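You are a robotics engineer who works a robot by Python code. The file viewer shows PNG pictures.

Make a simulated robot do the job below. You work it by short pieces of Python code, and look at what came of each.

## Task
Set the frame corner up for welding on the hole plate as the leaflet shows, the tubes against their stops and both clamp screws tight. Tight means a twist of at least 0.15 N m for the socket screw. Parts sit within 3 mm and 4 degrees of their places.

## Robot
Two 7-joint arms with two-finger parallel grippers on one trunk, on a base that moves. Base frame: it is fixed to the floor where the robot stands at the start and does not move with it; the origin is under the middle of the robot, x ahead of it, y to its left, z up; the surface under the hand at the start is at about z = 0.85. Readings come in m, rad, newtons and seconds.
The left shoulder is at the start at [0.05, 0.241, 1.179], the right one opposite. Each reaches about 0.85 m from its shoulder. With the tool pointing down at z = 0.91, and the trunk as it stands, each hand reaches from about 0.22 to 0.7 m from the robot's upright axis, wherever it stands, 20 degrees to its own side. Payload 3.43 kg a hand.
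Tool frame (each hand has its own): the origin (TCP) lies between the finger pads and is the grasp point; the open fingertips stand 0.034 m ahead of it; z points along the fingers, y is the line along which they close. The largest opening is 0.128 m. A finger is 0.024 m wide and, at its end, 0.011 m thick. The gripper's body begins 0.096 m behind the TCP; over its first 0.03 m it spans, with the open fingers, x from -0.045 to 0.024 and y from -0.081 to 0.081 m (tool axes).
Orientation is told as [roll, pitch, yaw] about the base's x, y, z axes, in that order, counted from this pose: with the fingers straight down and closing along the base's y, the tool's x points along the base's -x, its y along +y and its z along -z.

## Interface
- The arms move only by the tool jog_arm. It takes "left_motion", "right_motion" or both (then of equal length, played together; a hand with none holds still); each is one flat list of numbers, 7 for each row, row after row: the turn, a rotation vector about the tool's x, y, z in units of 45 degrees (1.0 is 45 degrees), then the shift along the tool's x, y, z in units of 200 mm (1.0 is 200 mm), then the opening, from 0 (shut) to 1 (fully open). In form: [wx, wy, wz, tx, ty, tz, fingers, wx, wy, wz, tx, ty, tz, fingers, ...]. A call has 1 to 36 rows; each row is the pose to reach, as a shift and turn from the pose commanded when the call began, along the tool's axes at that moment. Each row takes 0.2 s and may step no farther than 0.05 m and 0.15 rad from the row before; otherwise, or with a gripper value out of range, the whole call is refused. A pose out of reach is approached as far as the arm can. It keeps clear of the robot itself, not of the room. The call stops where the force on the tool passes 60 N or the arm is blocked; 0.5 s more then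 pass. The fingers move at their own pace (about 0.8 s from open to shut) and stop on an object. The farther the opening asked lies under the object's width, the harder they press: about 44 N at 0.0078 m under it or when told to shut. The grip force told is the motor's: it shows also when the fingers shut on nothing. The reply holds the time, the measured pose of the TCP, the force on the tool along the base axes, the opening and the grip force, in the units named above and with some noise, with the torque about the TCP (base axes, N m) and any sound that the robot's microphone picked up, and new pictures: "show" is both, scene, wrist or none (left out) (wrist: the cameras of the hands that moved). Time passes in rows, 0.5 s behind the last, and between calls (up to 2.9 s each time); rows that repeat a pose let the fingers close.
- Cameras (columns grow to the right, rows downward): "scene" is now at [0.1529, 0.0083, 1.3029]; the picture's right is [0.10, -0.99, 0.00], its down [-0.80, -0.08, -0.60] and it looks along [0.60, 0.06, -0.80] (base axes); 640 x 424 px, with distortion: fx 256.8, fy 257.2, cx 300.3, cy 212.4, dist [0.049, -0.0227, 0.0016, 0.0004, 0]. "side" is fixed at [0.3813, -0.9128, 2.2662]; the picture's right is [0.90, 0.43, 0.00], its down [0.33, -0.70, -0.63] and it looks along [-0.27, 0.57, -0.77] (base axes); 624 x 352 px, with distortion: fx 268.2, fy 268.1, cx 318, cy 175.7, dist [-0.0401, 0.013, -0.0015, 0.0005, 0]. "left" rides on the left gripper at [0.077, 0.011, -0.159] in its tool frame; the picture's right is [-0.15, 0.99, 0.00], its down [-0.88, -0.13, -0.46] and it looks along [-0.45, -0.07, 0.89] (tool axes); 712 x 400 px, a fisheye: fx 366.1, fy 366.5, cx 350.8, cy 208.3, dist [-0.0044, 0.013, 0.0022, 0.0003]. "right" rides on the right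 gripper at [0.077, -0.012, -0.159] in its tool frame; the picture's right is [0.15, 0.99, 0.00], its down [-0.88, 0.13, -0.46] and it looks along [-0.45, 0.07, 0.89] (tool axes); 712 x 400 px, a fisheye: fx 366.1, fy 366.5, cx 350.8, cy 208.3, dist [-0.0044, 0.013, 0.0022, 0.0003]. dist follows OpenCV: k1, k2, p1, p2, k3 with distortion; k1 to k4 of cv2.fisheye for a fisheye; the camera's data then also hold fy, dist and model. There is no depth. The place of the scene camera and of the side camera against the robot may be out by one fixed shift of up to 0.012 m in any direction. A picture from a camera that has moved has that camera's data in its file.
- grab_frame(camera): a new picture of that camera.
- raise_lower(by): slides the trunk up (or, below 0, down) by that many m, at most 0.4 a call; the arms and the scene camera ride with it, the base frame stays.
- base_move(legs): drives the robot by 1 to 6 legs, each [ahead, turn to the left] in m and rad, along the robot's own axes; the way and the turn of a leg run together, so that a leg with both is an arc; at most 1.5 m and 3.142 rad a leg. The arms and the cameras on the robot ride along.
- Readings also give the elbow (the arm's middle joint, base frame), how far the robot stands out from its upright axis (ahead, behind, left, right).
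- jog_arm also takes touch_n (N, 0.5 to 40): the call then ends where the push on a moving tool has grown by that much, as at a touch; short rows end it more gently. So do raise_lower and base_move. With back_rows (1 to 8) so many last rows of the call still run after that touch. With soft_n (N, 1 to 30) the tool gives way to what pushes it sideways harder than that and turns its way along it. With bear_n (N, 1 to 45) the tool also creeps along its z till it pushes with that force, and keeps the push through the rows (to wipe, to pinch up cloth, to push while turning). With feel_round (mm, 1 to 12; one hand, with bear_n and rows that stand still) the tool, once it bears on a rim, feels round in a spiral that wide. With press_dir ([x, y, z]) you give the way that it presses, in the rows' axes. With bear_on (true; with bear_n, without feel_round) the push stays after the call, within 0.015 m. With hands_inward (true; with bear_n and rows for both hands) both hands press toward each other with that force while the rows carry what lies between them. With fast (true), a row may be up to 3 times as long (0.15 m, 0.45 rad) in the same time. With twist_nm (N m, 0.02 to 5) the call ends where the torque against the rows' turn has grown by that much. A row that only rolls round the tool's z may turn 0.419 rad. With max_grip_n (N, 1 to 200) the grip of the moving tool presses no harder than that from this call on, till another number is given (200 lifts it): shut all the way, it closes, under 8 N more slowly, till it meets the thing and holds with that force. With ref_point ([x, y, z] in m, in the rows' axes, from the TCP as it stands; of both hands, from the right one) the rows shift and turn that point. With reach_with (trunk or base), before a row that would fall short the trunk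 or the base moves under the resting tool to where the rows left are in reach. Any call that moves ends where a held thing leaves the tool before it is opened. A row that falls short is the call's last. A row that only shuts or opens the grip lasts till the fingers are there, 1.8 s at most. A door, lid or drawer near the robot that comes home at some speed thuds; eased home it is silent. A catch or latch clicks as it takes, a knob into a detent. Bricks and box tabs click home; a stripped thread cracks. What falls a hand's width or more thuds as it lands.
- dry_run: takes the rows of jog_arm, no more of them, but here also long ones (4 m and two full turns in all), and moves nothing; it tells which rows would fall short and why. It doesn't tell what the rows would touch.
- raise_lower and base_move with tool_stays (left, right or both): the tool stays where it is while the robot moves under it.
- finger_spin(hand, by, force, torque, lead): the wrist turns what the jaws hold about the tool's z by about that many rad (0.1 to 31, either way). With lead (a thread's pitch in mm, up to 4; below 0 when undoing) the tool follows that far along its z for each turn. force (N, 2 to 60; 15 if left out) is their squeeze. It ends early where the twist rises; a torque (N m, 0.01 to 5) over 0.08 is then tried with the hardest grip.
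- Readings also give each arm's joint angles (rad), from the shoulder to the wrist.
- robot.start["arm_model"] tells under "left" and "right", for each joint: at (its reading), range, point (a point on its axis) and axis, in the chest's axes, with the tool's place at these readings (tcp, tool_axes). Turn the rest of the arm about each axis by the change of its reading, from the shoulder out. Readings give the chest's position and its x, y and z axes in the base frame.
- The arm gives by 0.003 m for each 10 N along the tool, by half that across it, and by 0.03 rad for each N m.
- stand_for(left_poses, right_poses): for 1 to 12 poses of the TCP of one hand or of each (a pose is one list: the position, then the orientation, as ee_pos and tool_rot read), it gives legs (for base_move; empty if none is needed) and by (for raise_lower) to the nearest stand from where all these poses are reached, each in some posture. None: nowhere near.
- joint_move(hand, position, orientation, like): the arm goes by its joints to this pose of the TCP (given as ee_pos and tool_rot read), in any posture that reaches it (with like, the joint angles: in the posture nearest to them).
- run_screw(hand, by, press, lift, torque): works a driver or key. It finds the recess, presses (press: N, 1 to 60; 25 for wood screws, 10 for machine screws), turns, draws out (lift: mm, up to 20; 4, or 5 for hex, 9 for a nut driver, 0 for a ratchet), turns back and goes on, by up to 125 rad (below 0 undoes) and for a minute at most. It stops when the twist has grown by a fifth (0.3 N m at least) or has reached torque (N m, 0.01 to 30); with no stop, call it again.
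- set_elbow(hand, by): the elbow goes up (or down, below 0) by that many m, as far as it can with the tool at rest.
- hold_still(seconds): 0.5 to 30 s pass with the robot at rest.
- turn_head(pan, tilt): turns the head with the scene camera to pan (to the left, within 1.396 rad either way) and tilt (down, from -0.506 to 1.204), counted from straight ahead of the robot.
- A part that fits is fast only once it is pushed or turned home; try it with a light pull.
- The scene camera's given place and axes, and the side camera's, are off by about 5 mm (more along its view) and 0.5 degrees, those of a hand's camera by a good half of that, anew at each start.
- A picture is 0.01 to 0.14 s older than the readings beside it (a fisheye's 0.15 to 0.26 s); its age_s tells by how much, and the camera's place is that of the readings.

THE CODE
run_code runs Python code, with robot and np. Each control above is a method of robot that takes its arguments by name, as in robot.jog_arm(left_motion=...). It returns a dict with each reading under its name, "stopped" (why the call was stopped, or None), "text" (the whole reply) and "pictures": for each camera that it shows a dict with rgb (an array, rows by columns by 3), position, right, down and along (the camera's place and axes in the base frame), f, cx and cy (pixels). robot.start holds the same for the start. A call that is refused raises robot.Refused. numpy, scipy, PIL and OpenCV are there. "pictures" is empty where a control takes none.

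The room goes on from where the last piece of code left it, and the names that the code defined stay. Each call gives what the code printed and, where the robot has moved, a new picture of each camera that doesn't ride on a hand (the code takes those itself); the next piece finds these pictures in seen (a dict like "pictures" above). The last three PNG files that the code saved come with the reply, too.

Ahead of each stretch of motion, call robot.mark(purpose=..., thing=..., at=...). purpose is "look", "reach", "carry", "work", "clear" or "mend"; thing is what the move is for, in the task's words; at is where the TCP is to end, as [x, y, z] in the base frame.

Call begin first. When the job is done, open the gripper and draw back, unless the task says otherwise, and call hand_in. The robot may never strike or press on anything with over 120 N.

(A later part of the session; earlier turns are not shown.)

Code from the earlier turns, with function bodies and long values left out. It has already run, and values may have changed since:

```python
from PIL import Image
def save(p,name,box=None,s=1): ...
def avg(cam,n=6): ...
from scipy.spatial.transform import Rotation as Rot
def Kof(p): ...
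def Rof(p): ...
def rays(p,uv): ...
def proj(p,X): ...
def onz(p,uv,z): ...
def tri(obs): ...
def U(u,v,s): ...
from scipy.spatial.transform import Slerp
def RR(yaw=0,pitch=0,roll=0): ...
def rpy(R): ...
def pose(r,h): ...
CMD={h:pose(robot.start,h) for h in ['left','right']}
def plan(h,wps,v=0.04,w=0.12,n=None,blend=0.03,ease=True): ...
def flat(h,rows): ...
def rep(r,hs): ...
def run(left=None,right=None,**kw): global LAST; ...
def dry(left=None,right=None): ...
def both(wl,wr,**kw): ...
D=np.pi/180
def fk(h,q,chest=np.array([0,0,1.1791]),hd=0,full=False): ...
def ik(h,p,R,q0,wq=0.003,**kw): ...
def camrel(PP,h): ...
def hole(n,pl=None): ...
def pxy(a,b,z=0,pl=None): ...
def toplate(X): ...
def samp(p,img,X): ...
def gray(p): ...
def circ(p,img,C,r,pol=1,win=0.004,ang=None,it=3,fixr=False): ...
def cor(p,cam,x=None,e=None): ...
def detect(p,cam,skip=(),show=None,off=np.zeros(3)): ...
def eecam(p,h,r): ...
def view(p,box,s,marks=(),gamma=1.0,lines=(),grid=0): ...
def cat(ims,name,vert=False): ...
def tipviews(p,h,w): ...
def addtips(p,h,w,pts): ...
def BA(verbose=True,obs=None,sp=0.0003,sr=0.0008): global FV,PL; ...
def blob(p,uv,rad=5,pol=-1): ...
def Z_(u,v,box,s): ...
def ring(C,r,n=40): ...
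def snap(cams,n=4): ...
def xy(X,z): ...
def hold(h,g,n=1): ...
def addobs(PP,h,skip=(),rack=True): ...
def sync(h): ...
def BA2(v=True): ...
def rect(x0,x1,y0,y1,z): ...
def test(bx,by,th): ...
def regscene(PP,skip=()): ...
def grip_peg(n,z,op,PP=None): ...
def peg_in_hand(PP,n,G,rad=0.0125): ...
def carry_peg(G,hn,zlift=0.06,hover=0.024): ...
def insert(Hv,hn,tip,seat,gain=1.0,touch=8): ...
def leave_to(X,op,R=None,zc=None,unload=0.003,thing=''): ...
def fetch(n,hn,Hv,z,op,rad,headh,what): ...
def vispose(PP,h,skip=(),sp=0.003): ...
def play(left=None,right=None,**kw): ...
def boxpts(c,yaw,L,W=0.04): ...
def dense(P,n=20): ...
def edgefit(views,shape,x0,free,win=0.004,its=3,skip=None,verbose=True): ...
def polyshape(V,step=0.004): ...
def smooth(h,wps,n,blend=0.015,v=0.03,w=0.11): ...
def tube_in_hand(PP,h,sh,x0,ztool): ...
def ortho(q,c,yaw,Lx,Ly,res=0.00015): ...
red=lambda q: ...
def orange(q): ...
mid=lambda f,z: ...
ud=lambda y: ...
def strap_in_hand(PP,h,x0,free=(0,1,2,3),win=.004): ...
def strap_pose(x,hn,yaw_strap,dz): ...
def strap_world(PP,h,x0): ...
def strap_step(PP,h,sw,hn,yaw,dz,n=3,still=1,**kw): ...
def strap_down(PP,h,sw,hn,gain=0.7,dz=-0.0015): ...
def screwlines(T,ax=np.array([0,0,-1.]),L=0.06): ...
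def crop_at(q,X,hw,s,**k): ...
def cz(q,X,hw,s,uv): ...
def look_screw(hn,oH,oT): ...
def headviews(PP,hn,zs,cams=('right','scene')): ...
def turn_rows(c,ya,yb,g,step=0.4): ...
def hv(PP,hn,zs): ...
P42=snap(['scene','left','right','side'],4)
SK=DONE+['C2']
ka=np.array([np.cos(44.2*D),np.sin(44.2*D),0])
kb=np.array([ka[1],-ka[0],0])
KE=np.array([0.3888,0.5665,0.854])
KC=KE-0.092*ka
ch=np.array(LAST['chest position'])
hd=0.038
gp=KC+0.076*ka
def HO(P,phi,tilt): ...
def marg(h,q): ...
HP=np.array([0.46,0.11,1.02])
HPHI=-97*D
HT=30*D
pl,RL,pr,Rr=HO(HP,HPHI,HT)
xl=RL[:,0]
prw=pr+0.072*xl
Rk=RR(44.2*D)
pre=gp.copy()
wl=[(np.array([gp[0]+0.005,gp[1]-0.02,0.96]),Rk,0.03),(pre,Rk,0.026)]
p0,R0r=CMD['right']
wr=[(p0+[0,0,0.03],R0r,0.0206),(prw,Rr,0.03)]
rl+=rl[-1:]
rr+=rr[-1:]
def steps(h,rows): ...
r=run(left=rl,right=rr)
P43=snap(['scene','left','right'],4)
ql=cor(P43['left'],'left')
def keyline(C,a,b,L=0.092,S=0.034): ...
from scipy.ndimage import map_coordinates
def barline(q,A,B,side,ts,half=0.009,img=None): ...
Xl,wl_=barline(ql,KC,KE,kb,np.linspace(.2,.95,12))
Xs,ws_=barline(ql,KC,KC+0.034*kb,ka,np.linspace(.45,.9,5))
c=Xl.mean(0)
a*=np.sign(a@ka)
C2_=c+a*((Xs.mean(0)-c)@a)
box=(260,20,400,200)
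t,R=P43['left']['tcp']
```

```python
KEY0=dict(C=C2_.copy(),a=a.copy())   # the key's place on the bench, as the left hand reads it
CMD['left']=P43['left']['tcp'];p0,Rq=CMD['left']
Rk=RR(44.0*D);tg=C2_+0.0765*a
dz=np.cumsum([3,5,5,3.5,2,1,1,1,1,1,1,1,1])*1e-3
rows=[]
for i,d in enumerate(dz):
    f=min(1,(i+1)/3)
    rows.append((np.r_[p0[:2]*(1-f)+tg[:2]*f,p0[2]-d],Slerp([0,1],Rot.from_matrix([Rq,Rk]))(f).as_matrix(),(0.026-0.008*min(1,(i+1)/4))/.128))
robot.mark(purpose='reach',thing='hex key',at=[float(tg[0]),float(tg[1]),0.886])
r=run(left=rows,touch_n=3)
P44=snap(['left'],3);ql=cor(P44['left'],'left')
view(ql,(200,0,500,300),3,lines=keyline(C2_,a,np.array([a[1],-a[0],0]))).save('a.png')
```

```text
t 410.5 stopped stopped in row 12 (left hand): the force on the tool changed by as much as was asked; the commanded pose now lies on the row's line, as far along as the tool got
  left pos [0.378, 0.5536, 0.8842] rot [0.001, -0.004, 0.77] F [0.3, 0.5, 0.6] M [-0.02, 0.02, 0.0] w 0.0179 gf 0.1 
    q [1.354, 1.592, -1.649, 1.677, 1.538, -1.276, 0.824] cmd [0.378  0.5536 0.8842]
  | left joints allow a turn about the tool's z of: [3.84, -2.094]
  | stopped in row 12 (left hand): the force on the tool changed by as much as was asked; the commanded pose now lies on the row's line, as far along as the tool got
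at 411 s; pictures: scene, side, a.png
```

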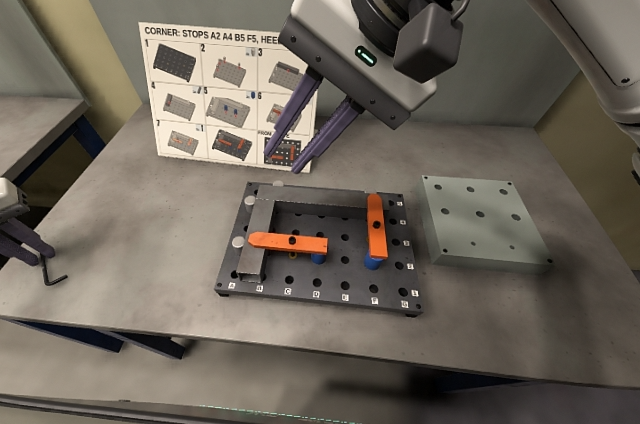

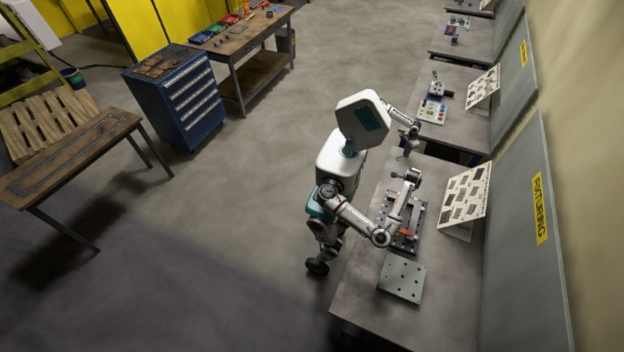

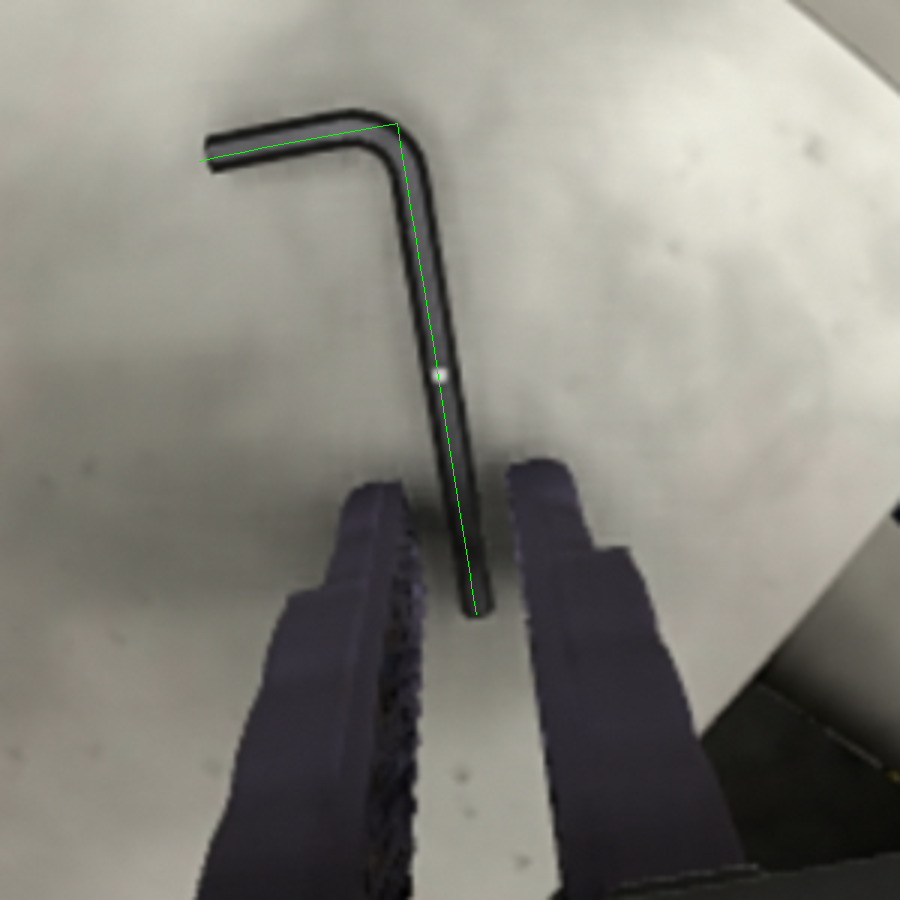

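```python
p0,Rq=CMD['left']
r=run(left=[(p0+[0,0,0.0003],Rq,0.0)]*5,max_grip_n=30)
P45=snap(['left'],3);ql=cor(P45['left'],'left')
view(ql,(200,0,500,300),3,lines=keyline(C2_,a,np.array([a[1],-a[0],0]))).save('a.png')
KEY0['pick']=pose(r,'left')
```

```text
t 412.5 stopped None
  left pos [0.378, 0.5536, 0.8842] rot [0.001, -0.004, 0.77] F [0.2, 0.1, 1.0] M [-0.02, -0.01, -0.02] w 0.0056 gf 27.2 
    q [1.354, 1.592, -1.649, 1.677, 1.538, -1.276, 0.824] cmd [0.378  0.5536 0.8845]
  | left joints allow a turn about the tool's z of: [3.84, -2.094]
at 413 s; pictures: scene, side, a.png
```

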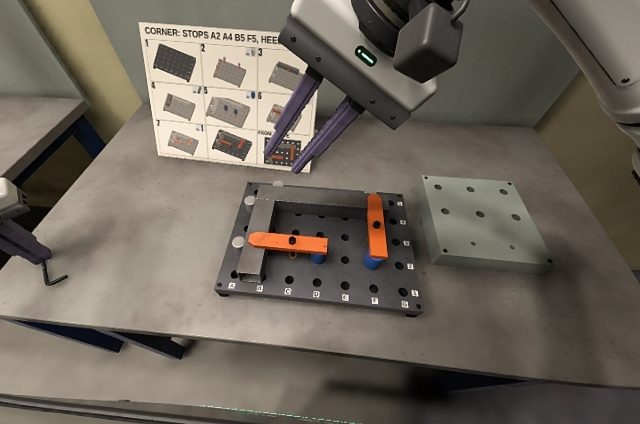

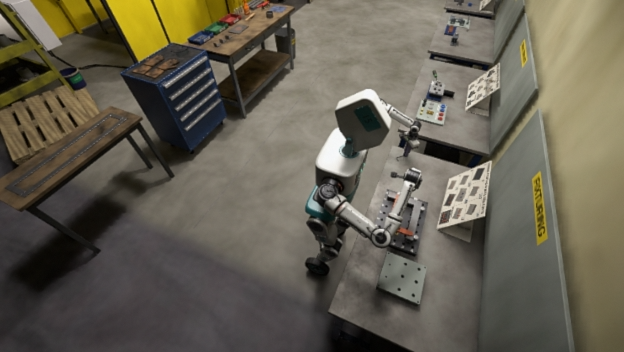

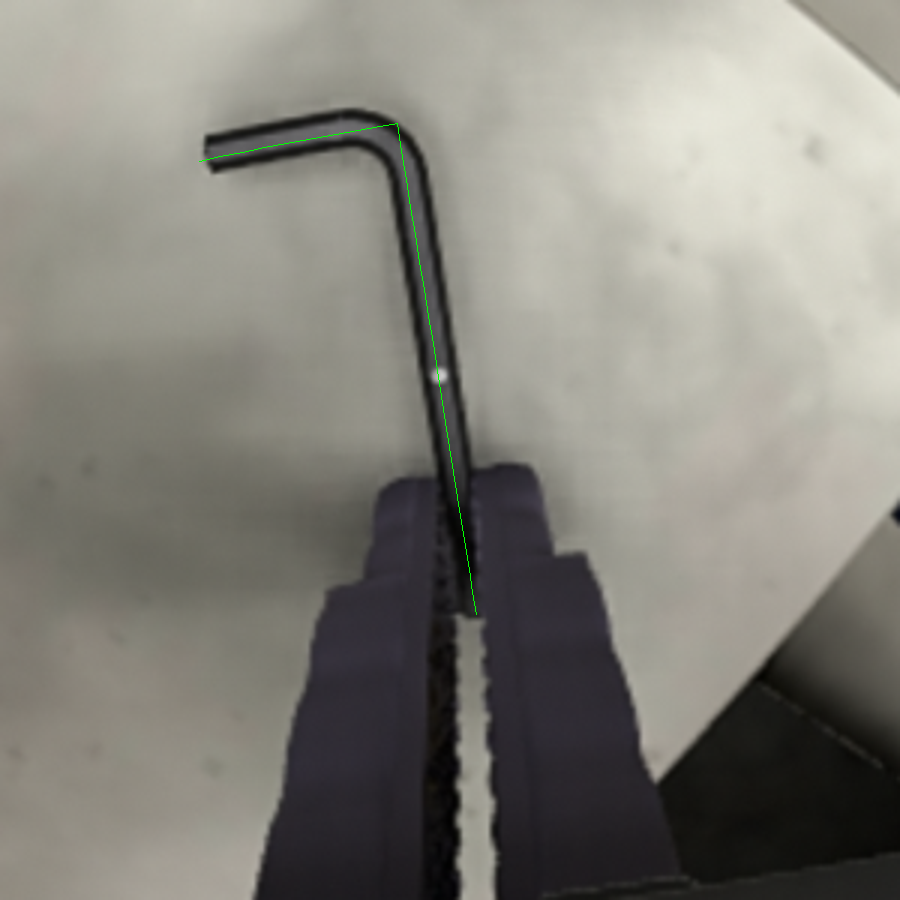

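```python
robot.mark(purpose='carry',thing='hex key',at=[float(x) for x in pl])
p0,Rq=CMD['left']
rows=[(p0+[0,0,d*1e-3],Rq,0.0) for d in (1,3,7,13,20,26,30,31)]
r=run(left=rows)
P46=snap(['left'],3);ql=cor(P46['left'],'left')
cat([view(P45['left'],(250,10,420,230),4),view(P46['left'],(250,10,420,230),4)],'a.png')
```

```text
t 414.3 stopped None
  left pos [0.3777, 0.554, 0.9141] rot [0.001, -0.004, 0.77] F [0.0, -0.5, 0.8] M [0.02, -0.04, -0.01] w 0.0056 gf 27.2 
    q [1.389, 1.614, -1.59, 1.7, 1.546, -1.368, 0.82] cmd [0.378  0.5536 0.9155]
  | left joints allow a turn about the tool's z of: [3.84, -2.094]
at 414 s; pictures: scene, side, a.png
```

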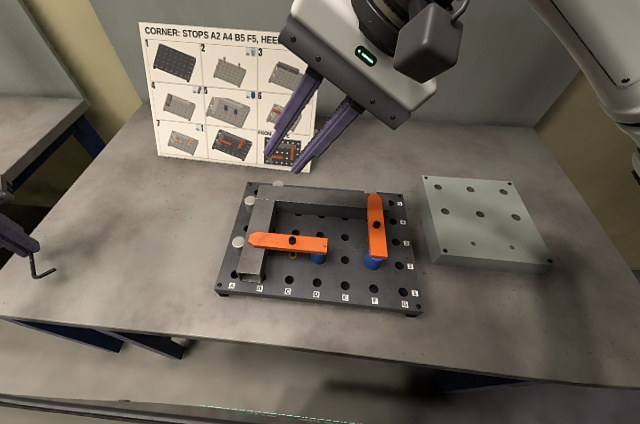

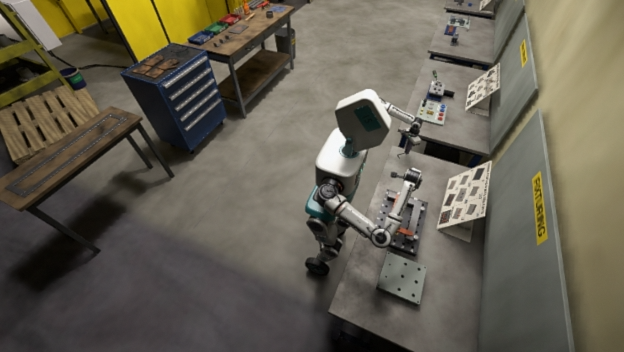

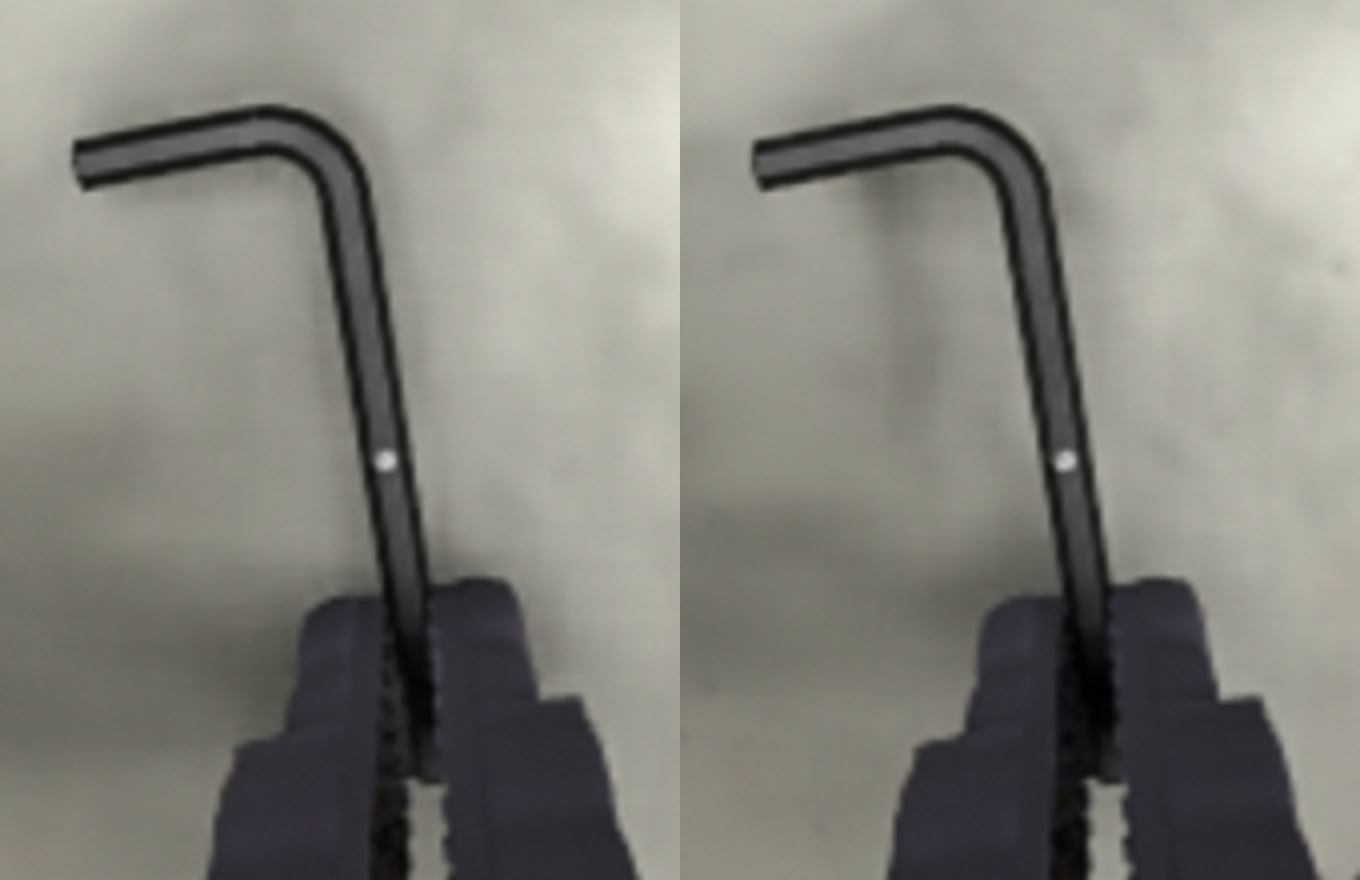

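```python
p0,Rq=CMD['left']
Rm=Slerp([0,1],Rot.from_matrix([Rq,RL]))
wl=[(np.array([0.395,0.50,0.985]),Rm(0.18).as_matrix(),0.0),(np.array([0.45,0.25,1.035]),Rm(0.85).as_matrix(),0.0),(pl,RL,0.0)]
rl=smooth('left',wl,21,blend=0.05);rl+=rl[-1:]
steps('left',rl);dry(left=rl)
r=run(left=rl)
P47=snap(['scene','left','right'],4)
print(r['chest position'],r['left_elbow'],r['right_elbow'],r['right_ee_pos'],r['right_tool_rot'])
vispose(P47,'right',SK);vispose(P47,'left',SK)
cat([Image.fromarray(P47['left']['rgb']),Image.fromarray(P47['right']['rgb'])],None,True).resize((1068,1200),Image.BICUBIC).save('a.png')
```

```text
left max step 0.03134321442375409 0.09935645835126246
dry: every row is in reach
t 419.0 stopped None
  left pos [0.4619, 0.1363, 1.0346] rot [0.0, 1.043, 1.444] F [0.0, -0.5, -0.7] M [0.03, -0.02, -0.01] w 0.0056 gf 26.8 
    q [1.377, 1.082, -1.494, 1.785, 2.466, -1.068, 1.798] cmd [0.4633 0.1366 1.0355]
  | left joints allow a turn about the tool's z of: [5.061, -1.396]
[0.0496, -0.0058, 1.207] [0.2395, 0.5083, 1.1797] [0.4077, -0.3268, 1.1814] [0.4528, 0.0443, 1.1339] [0.524, 0.004, -0.124]
vis right 12 marks; tcp [0.4528 0.0456 1.1352] rot [ 0.5254  0.0044 -0.1245] minus reading mm [0.  1.3 1.3]
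vis left 5 marks; tcp [0.4607 0.134  1.0346] rot [0.0006 1.0429 1.4461] minus reading mm [-1.2 -2.3 -0. ]
at 419 s; pictures: scene, side, a.png
```

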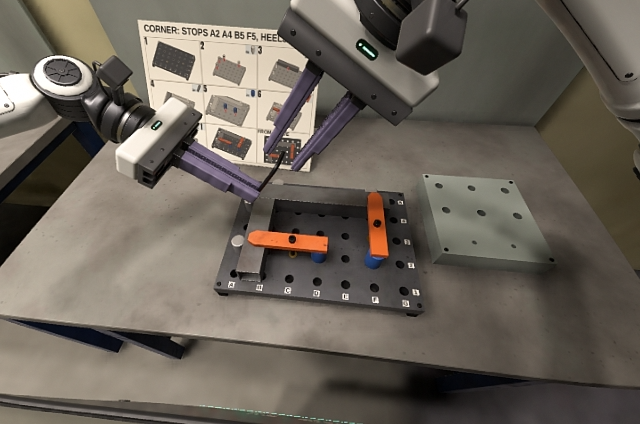

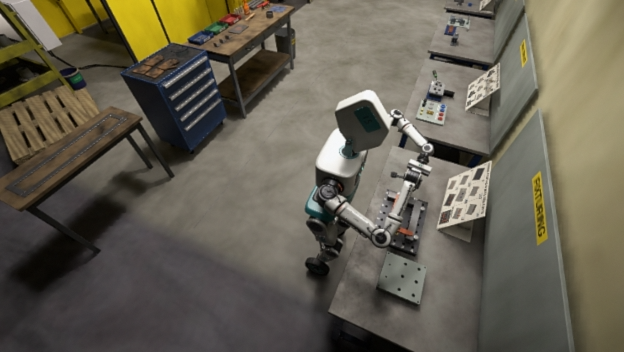

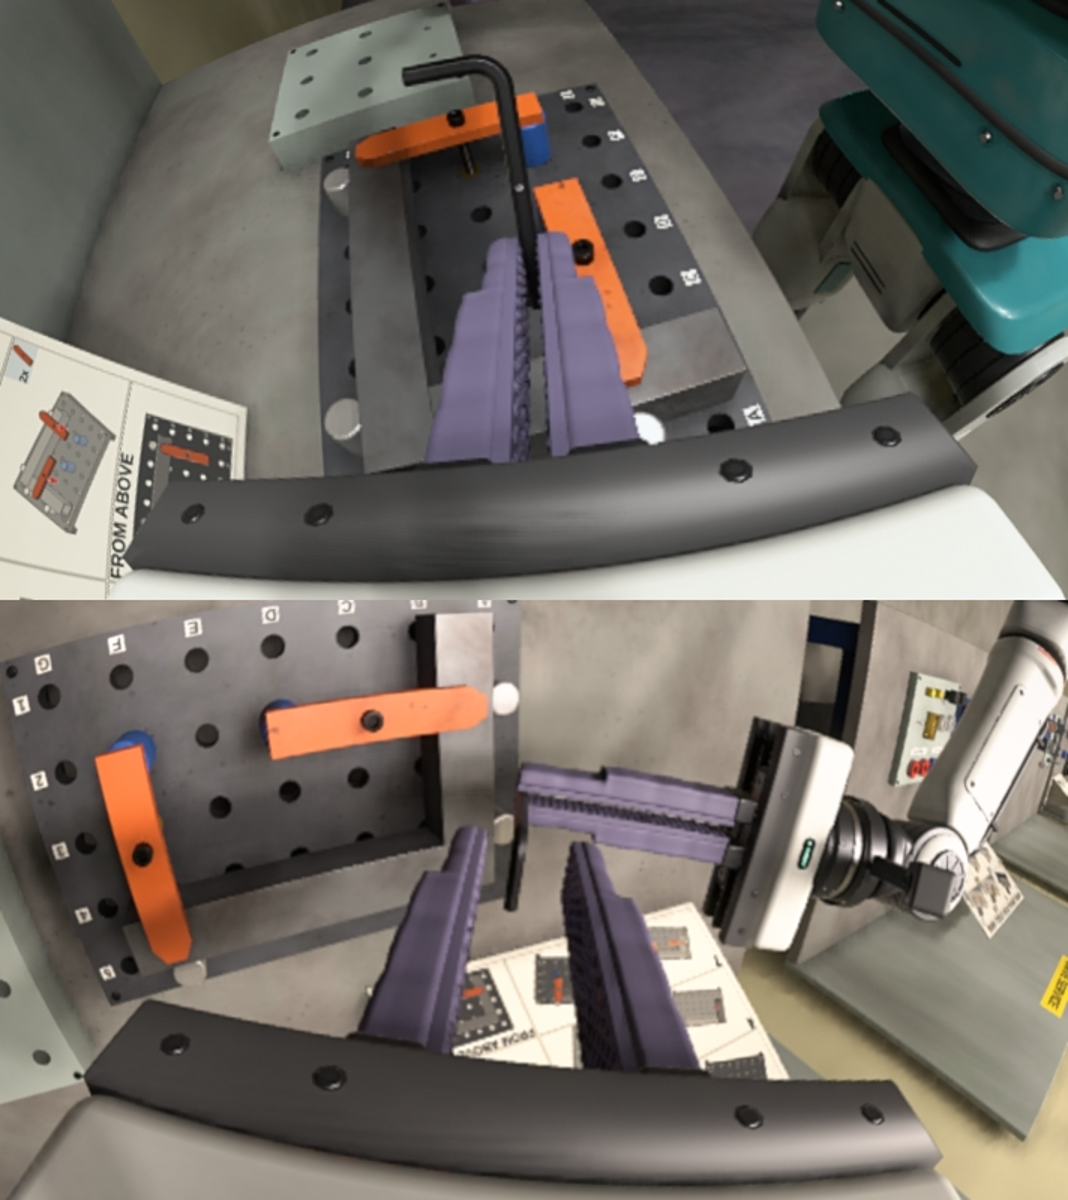

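```python
q45=cor(P45['left'],'left');t45,R45=P45['left']['tcp']
zk=(t45+R45@[0,0,0.031])[2]
A_=t45+R45@[0.0773,0,0.031];B_=t45+R45@[-0.016,0,0.031]
Xl,_=barline(q45,A_,B_,R45[:,1],np.linspace(.2,.62,8));Xs,_=barline(q45,A_,A_-0.034*R45[:,1],R45[:,0],np.linspace(.45,.9,5))
print((Xl-t45)@R45*1e3);print((Xs-t45)@R45*1e3)
KL=np.array([((Xs-t45)@R45)[:,0].mean(),0,0.031])
def keyL(t,R): return keyline(t+R@KL,-R[:,0],-R[:,1],0.093,0.0335)
tl,Rl=P47['vis_left'];tr,Rr_=P47['vis_right']
qs=regscene(P47,SK);qr=cor(P47['right'],'right');ql=cor(P47['left'],'left')
mid=tl+Rl@[0.035,0,0.031]
def fing(t,R,w):
    o=[]
    for s in (-1,1):
        o.append(np.array([t+R@[x,s*w/2,z] for x,z in [(-.012,-0.03),(-.012,.034),(.012,.034),(.012,-0.03)]]))
    return o
L_=keyL(tl,Rl)
cat([crop_at(qr,mid,65,6,lines=L_+fing(tr,Rr_,0.03),gamma=.7),crop_at(qs,mid,45,8.67,lines=L_+fing(tr,Rr_,0.03),gamma=.7)],'a.png')
cat([crop_at(qr,mid,65,6,gamma=.7),crop_at(qs,mid,45,8.67,gamma=.7)],'b.png')
print('corner in right frame',Rr_.T@(tl+Rl@KL-tr)*1e3,'dir',Rr_.T@-Rl[:,0],'short',Rr_.T@-Rl[:,1])
```

```text
[[58.64    0.3474 31.    ]
 [53.042   0.3283 31.    ]
 [47.444   0.4105 31.    ]
 [41.846   0.4176 31.    ]
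 [36.248   0.3317 31.    ]
 [30.65    0.0793 31.    ]
 [25.052   0.2786 31.    ]
 [19.454   0.2092 31.    ]]
[[ 76.5426 -15.3     31.    ]
 [ 76.5733 -19.125   31.    ]
 [ 76.6148 -22.95    31.    ]
 [ 76.575  -26.775   31.    ]
 [ 76.6038 -30.6     31.    ]]
scene 10 [-0.1  0.4 -0.5 -0.5 -0.3 -1. ]
corner in right frame [ 2.97   -4.9475 55.0833] dir [-0.0039  0.0026  1.    ] short [-1.      0.0014 -0.0039]
at 419 s; pictures: a.png, b.png
```

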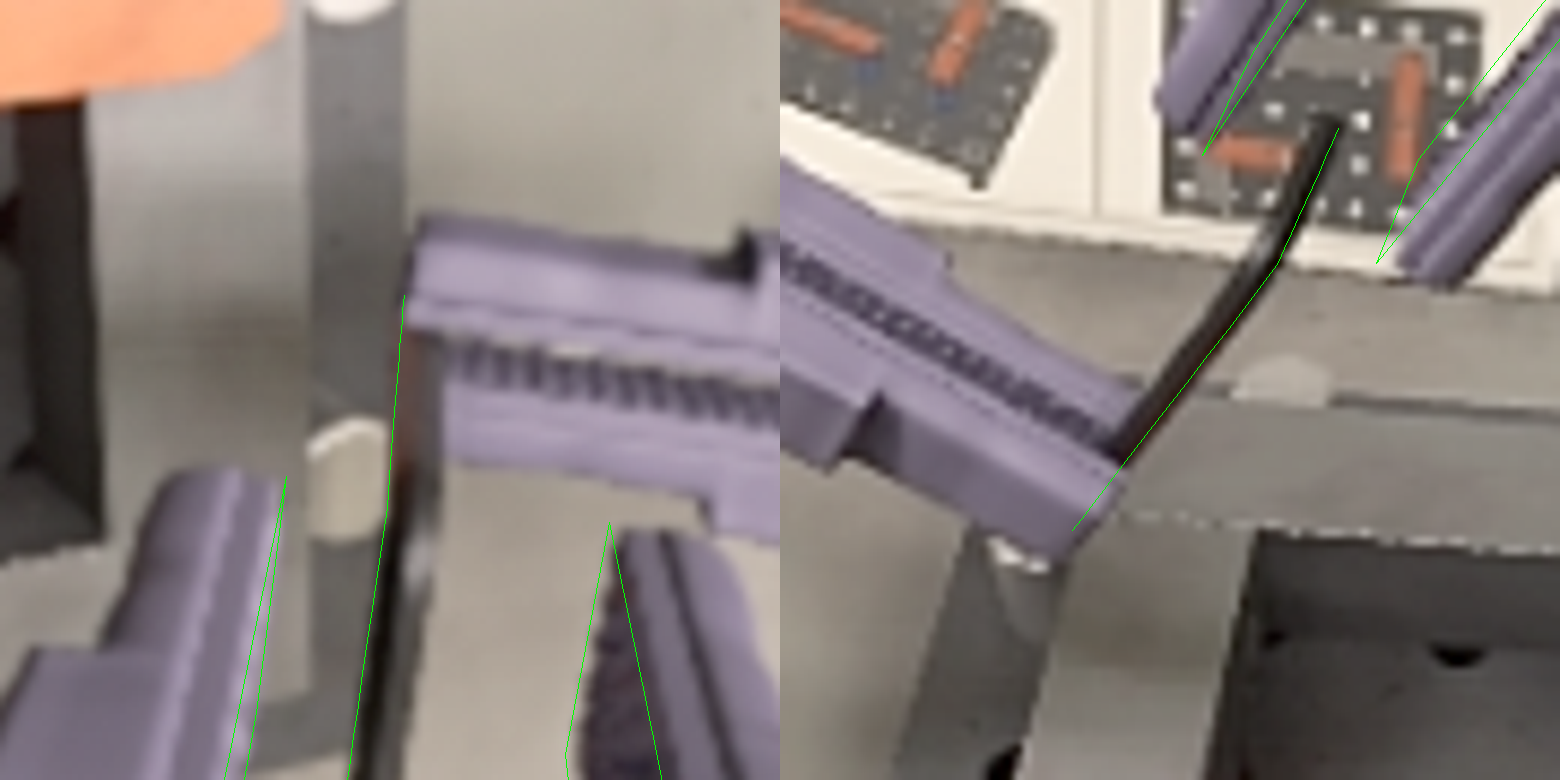

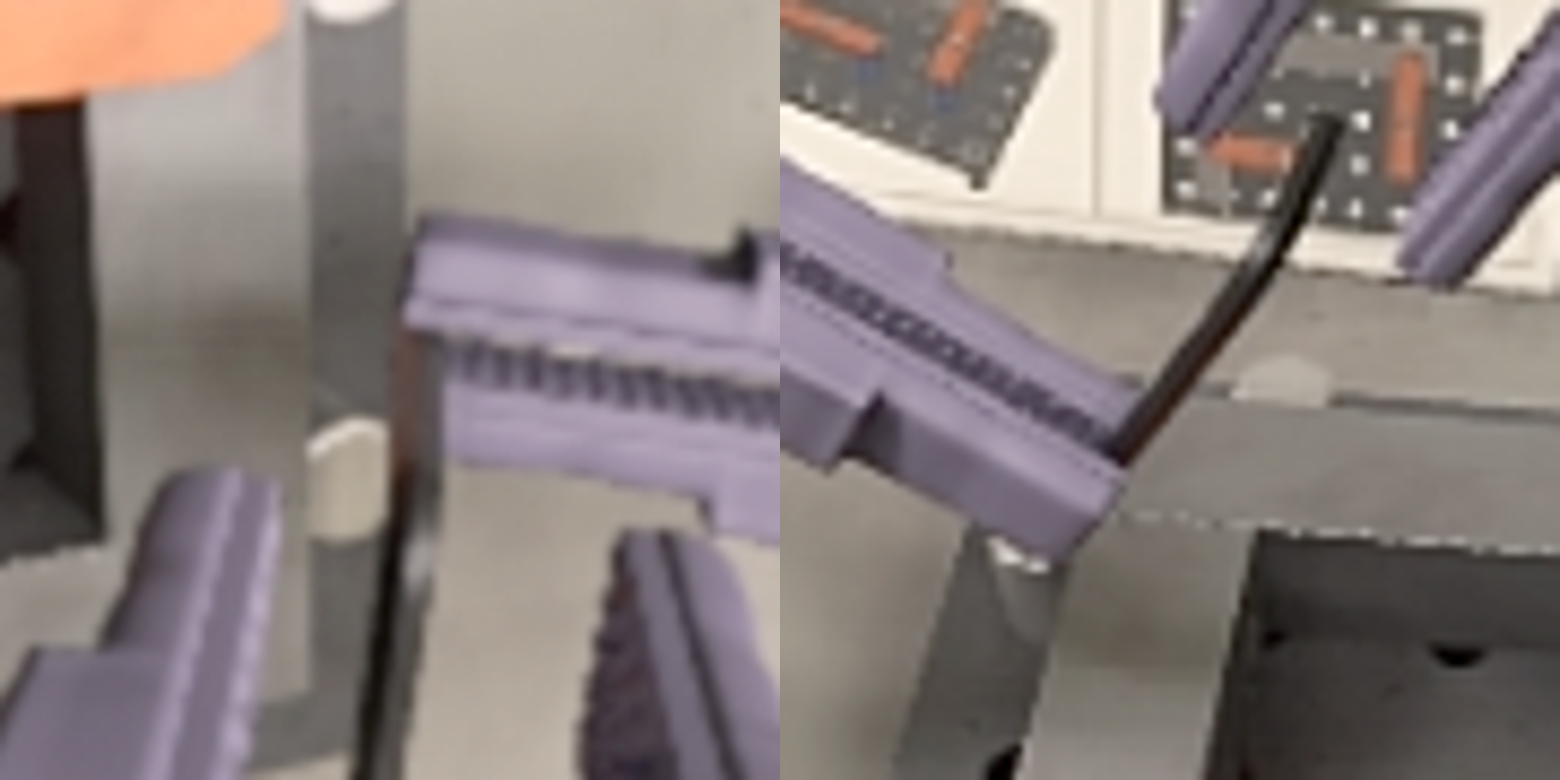

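```python
CMD['right']=P47['vis_right'];p0,Rq=CMD['right']
tg=p0+Rq@[0.0022,-0.0021,0.0705]
robot.mark(purpose='reach',thing='hex key',at=[float(x) for x in tg])
rr=smooth('right',[(p0+Rq@[0.0022,-0.0021,0.025],Rq,0.026),(tg,Rq,0.02)],8,blend=0.008);rr+=rr[-1:]
r=run(right=rr)
P48=snap(['scene','left','right'],4)
vispose(P48,'right',SK);vispose(P48,'left',SK)
qs=regscene(P48,SK);qr=cor(P48['right'],'right');ql=cor(P48['left'],'left')
cat([view(ql,(270,0,410,190),5,gamma=.7),view(qr,(290,70,430,260),5,gamma=.7)],'a.png')
crop_at(qs,mid,45,9,gamma=.7).save('b.png')
```

```text
t 420.9 stopped None
  right pos [0.4549, 0.0804, 1.0726] rot [0.523, 0.004, -0.124] F [-0.3, 0.1, 0.0] M [0.0, 0.01, -0.04] w 0.0201 gf 0.0 
    q [1.349, 0.295, -1.098, 1.848, 1.433, -1.494, 1.634] cmd [0.4545 0.0792 1.0732]
  | right joints allow a turn about the tool's z of: [1.396, -4.538]
vis right 9 marks; tcp [0.4538 0.0801 1.0741] rot [ 0.5239  0.005  -0.1243] minus reading mm [-1.1 -0.3  1.5]
vis left 4 marks; tcp [0.4608 0.1337 1.0341] rot [0.0002 1.0428 1.4453] minus reading mm [-1.  -2.6 -0.4]
scene 10 [-0.2  0.5 -0.3 -0.6 -0.2 -0.8]
at 421 s; pictures: scene, side, a.png, b.png
```

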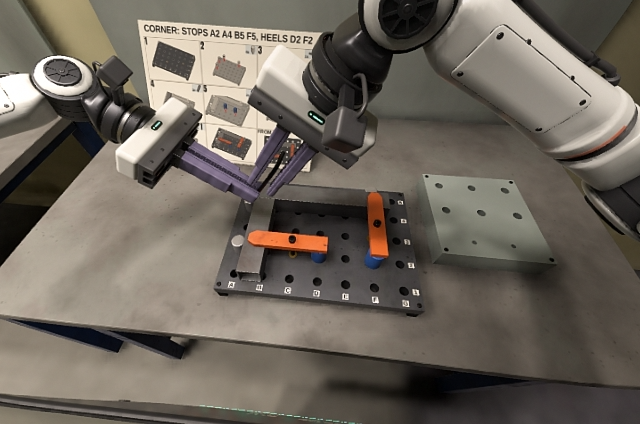

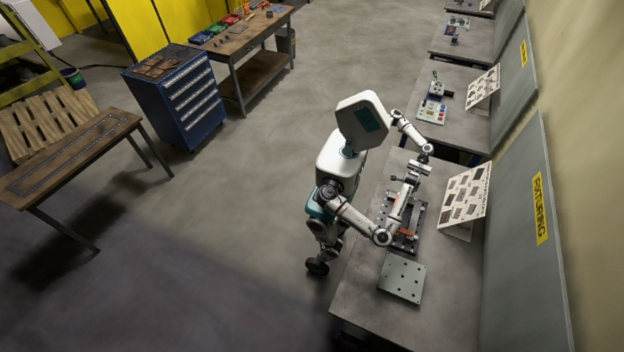

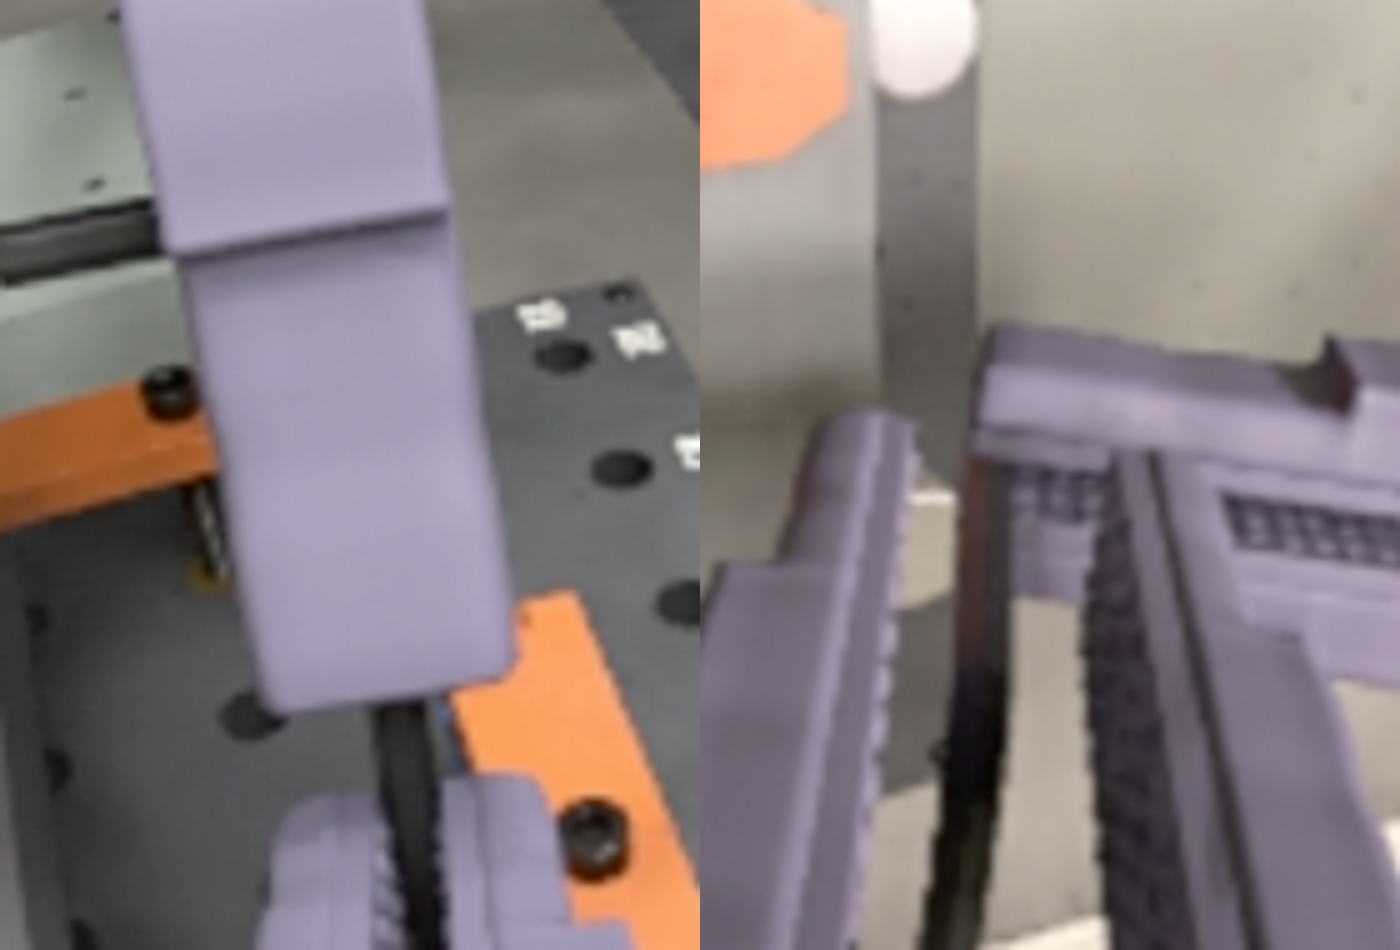

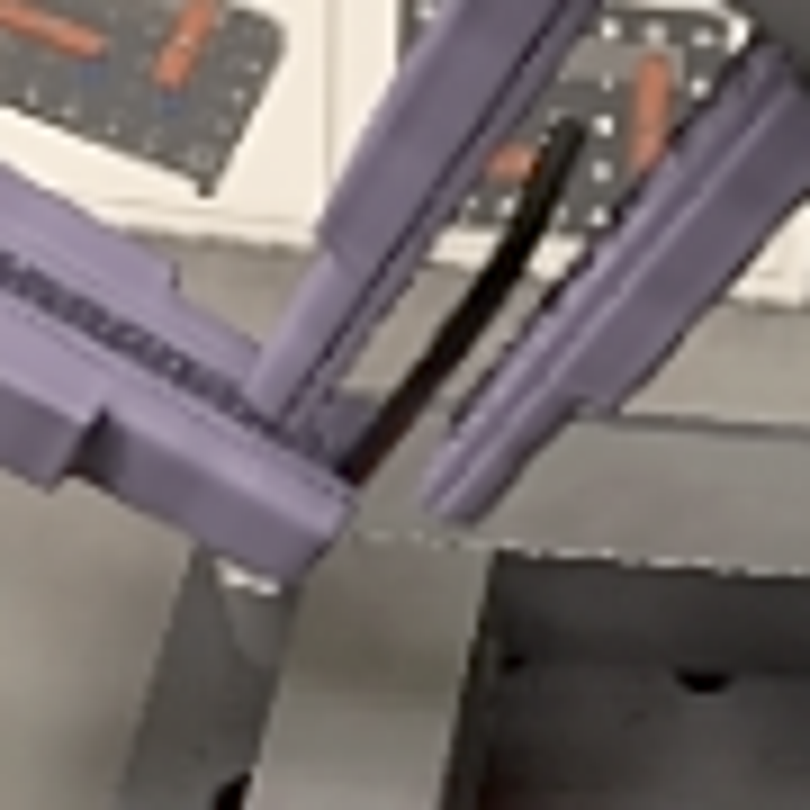

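```python
def onplane(q,uv,X0,n):
    d=rays(q,uv);return q['position']+d*(((X0-q['position'])@n)/(d@n))[:,None]
def toolcam(PP,h):
    """the hand's camera in its own tool frame"""
    p=dict(PP[h]);p.pop('e',None);q=cor(p,h);t,R=p['tcp'];q['position']=R.T@(q['position']-t)
    for k in('right','down','along'): q[k]=R.T@q[k]
    return q
cl=toolcam(P48,'left');cr=toolcam(P48,'right')
img=cl['rgb'].astype(float);pur=img[...,2]-img[...,1]+0.3*img.mean(2)
for x in (0.036,0.045,0.055,0.065,0.085,0.095):
    o=np.linspace(-.02,.02,401);z=0.012 if x<0.07 else 0.004
    uv=proj(cl,np.c_[o*0+x,o,o*0+z]);g=map_coordinates(img[...,2],[uv[:,1],uv[:,0]],order=1);d=np.convolve(np.gradient(g),np.ones(7)/7,'same')
    i=np.argmax(d[:150]);j=250+np.argmin(d[250:]);print(x,o[i]*1e3,o[j]*1e3,'mid',(o[i]+o[j])*500)
X,w=barline(cr,np.array([0,0,-0.005]),np.array([0,0,0.045]),np.array([0,1.,0]),np.linspace(0,1,6),half=0.0065);print(X*1e3,w*1e3)
X,w=barline(cr,np.array([-0.012,0,-0.016]),np.array([-0.03,0,-0.016]),np.array([0,1.,0]),np.linspace(0,1,3),half=0.0065);print(X*1e3,w*1e3)
print(onplane(cl,[Z_(390,700,(270,0,410,190),5)],np.array([0,0,.018]),np.array([0,0,1.])))
ax=[np.array([[0,0,-0.016],[0,0,0.077]]),np.array([[0,0,-0.016],[-0.0335,0,-0.016]])]
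view(cr,(290,90,430,300),5,gamma=.7,lines=ax+fing(np.zeros(3),np.eye(3),0.0201)).save('a.png')
tl,Rl=P48['left']['tcp'];tr,Rr_=P48['right']['tcp'];print('by readings',Rr_.T@(tl+Rl@KL-tr)*1e3,Rr_.T@-Rl[:,0])
```

```text
0.036 -11.0 13.500000000000002 mid 1.250000000000001
0.045 -11.700000000000001 13.399999999999999 mid 0.8499999999999992
0.055 -11.0 13.2 mid 1.1000000000000003
0.065 -11.1 12.899999999999999 mid 0.8999999999999989
0.085 -11.4 13.300000000000002 mid 0.9500000000000012
0.095 -12.0 5.000000000000001 mid -3.4999999999999996
[[ 0.     -1.2825 -5.    ]
 [ 0.     -1.3901  5.    ]
 [ 0.     -1.7822 15.    ]
 [ 0.     -1.6852 25.    ]
 [ 0.     -1.8156 35.    ]
 [ 0.     -1.8566 45.    ]] [5.5132 5.7707 6.6809 5.9252 6.1493 6.5788]
[[-12.      -1.3893 -16.    ]
 [-21.      -1.2082 -16.    ]
 [-30.      -1.2318 -16.    ]] [5.8432 5.9379 5.9494]
[[0.0264 0.0003 0.018 ]]
by readings [  0.2994  -1.6025 -15.2914] [-0.0049  0.0048  1.    ]
at 421 s; pictures: a.png
```

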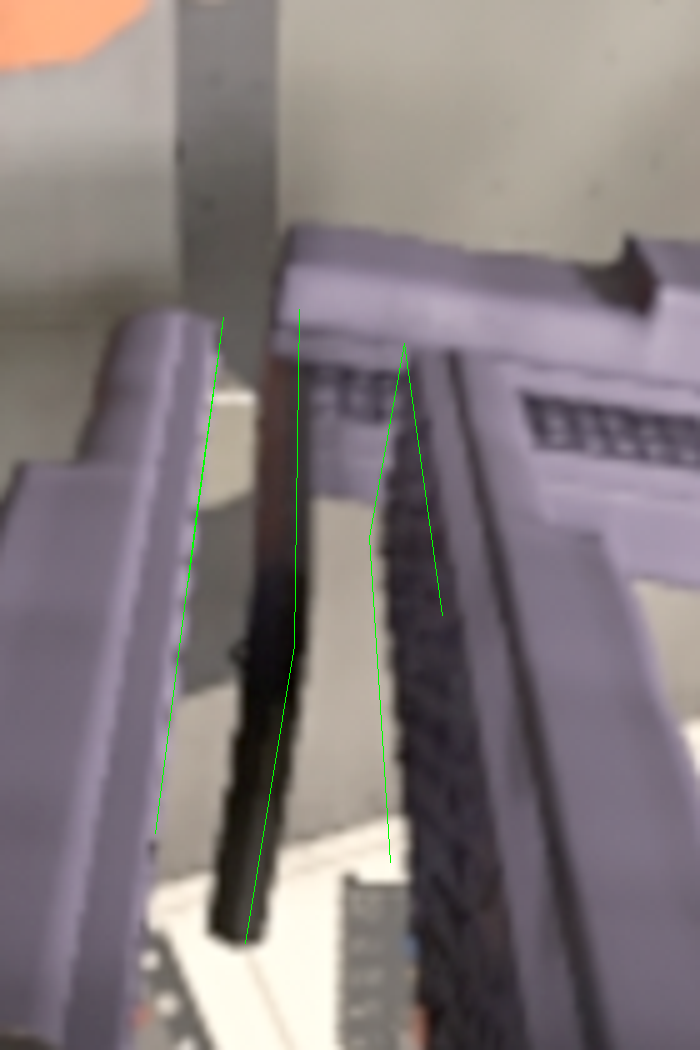

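```python
p0,Rq=CMD['right']
tg=p0+Rq@[-0.0005,-0.0015,0.0]
r=run(right=[(tg,Rq,0.014/.128),(tg,Rq,0.010/.128),(tg,Rq,0),(tg,Rq,0),(tg,Rq,0),(tg,Rq,0)],max_grip_n=200)
print(r['left_force'],r['left_moment'],r['left_width'],r['left_ee_pos'])
P49=snap(['left','right'],3)
cl=toolcam(P49,'left');cr=toolcam(P49,'right')
img=cl['rgb'].astype(float)
for x in (0.036,0.045,0.055,0.065,0.085):
    o=np.linspace(-.02,.02,401);z=0.019 if x<0.07 else 0.011
    uv=proj(cl,np.c_[o*0+x,o,o*0+z]);g=map_coordinates(img[...,2],[uv[:,1],uv[:,0]],order=1);d=np.convolve(np.gradient(g),np.ones(7)/7,'same')
    i=np.argmax(d[:150]);j=250+np.argmin(d[250:]);print(x,o[i]*1e3,o[j]*1e3,'mid',(o[i]+o[j])*500)
cat([view(cl,(270,0,410,190),5,gamma=.7),view(cr,(290,90,430,280),5,gamma=.7)],'a.png')
tl,Rl=P49['left']['tcp'];tr,Rr_=P49['right']['tcp'];print('by readings',Rr_.T@(tl+Rl@KL-tr)*1e3,Rr_.T@-Rl[:,0])
```

```text
t 422.6 stopped None
  right pos [0.4546, 0.0784, 1.0719] rot [0.523, 0.004, -0.123] F [0.5, 1.9, -0.3] M [0.02, -0.01, 0.05] w 0.0052 gf 44.0 
    q [1.344, 0.302, -1.096, 1.852, 1.433, -1.494, 1.63] cmd [0.4549 0.0778 1.0725]
  | right joints allow a turn about the tool's z of: [1.396, -4.538]
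[0.1, -1.7, 0.3] [0.1, 0.02, 0.03] 0.0056 [0.4618, 0.1358, 1.0344]
0.036 -12.2 12.5 mid 0.15000000000000083
0.045 -12.5 12.2 mid -0.15000000000000083
0.055 -11.700000000000001 12.7 mid 0.49999999999999956
0.065 -11.9 11.900000000000004 mid 1.734723475976807e-15
0.085 -12.1 12.399999999999999 mid 0.14999999999999908
by readings [ -0.061    0.0193 -15.0506] [-0.0039  0.0048  1.    ]
at 423 s; pictures: scene, side, a.png
```

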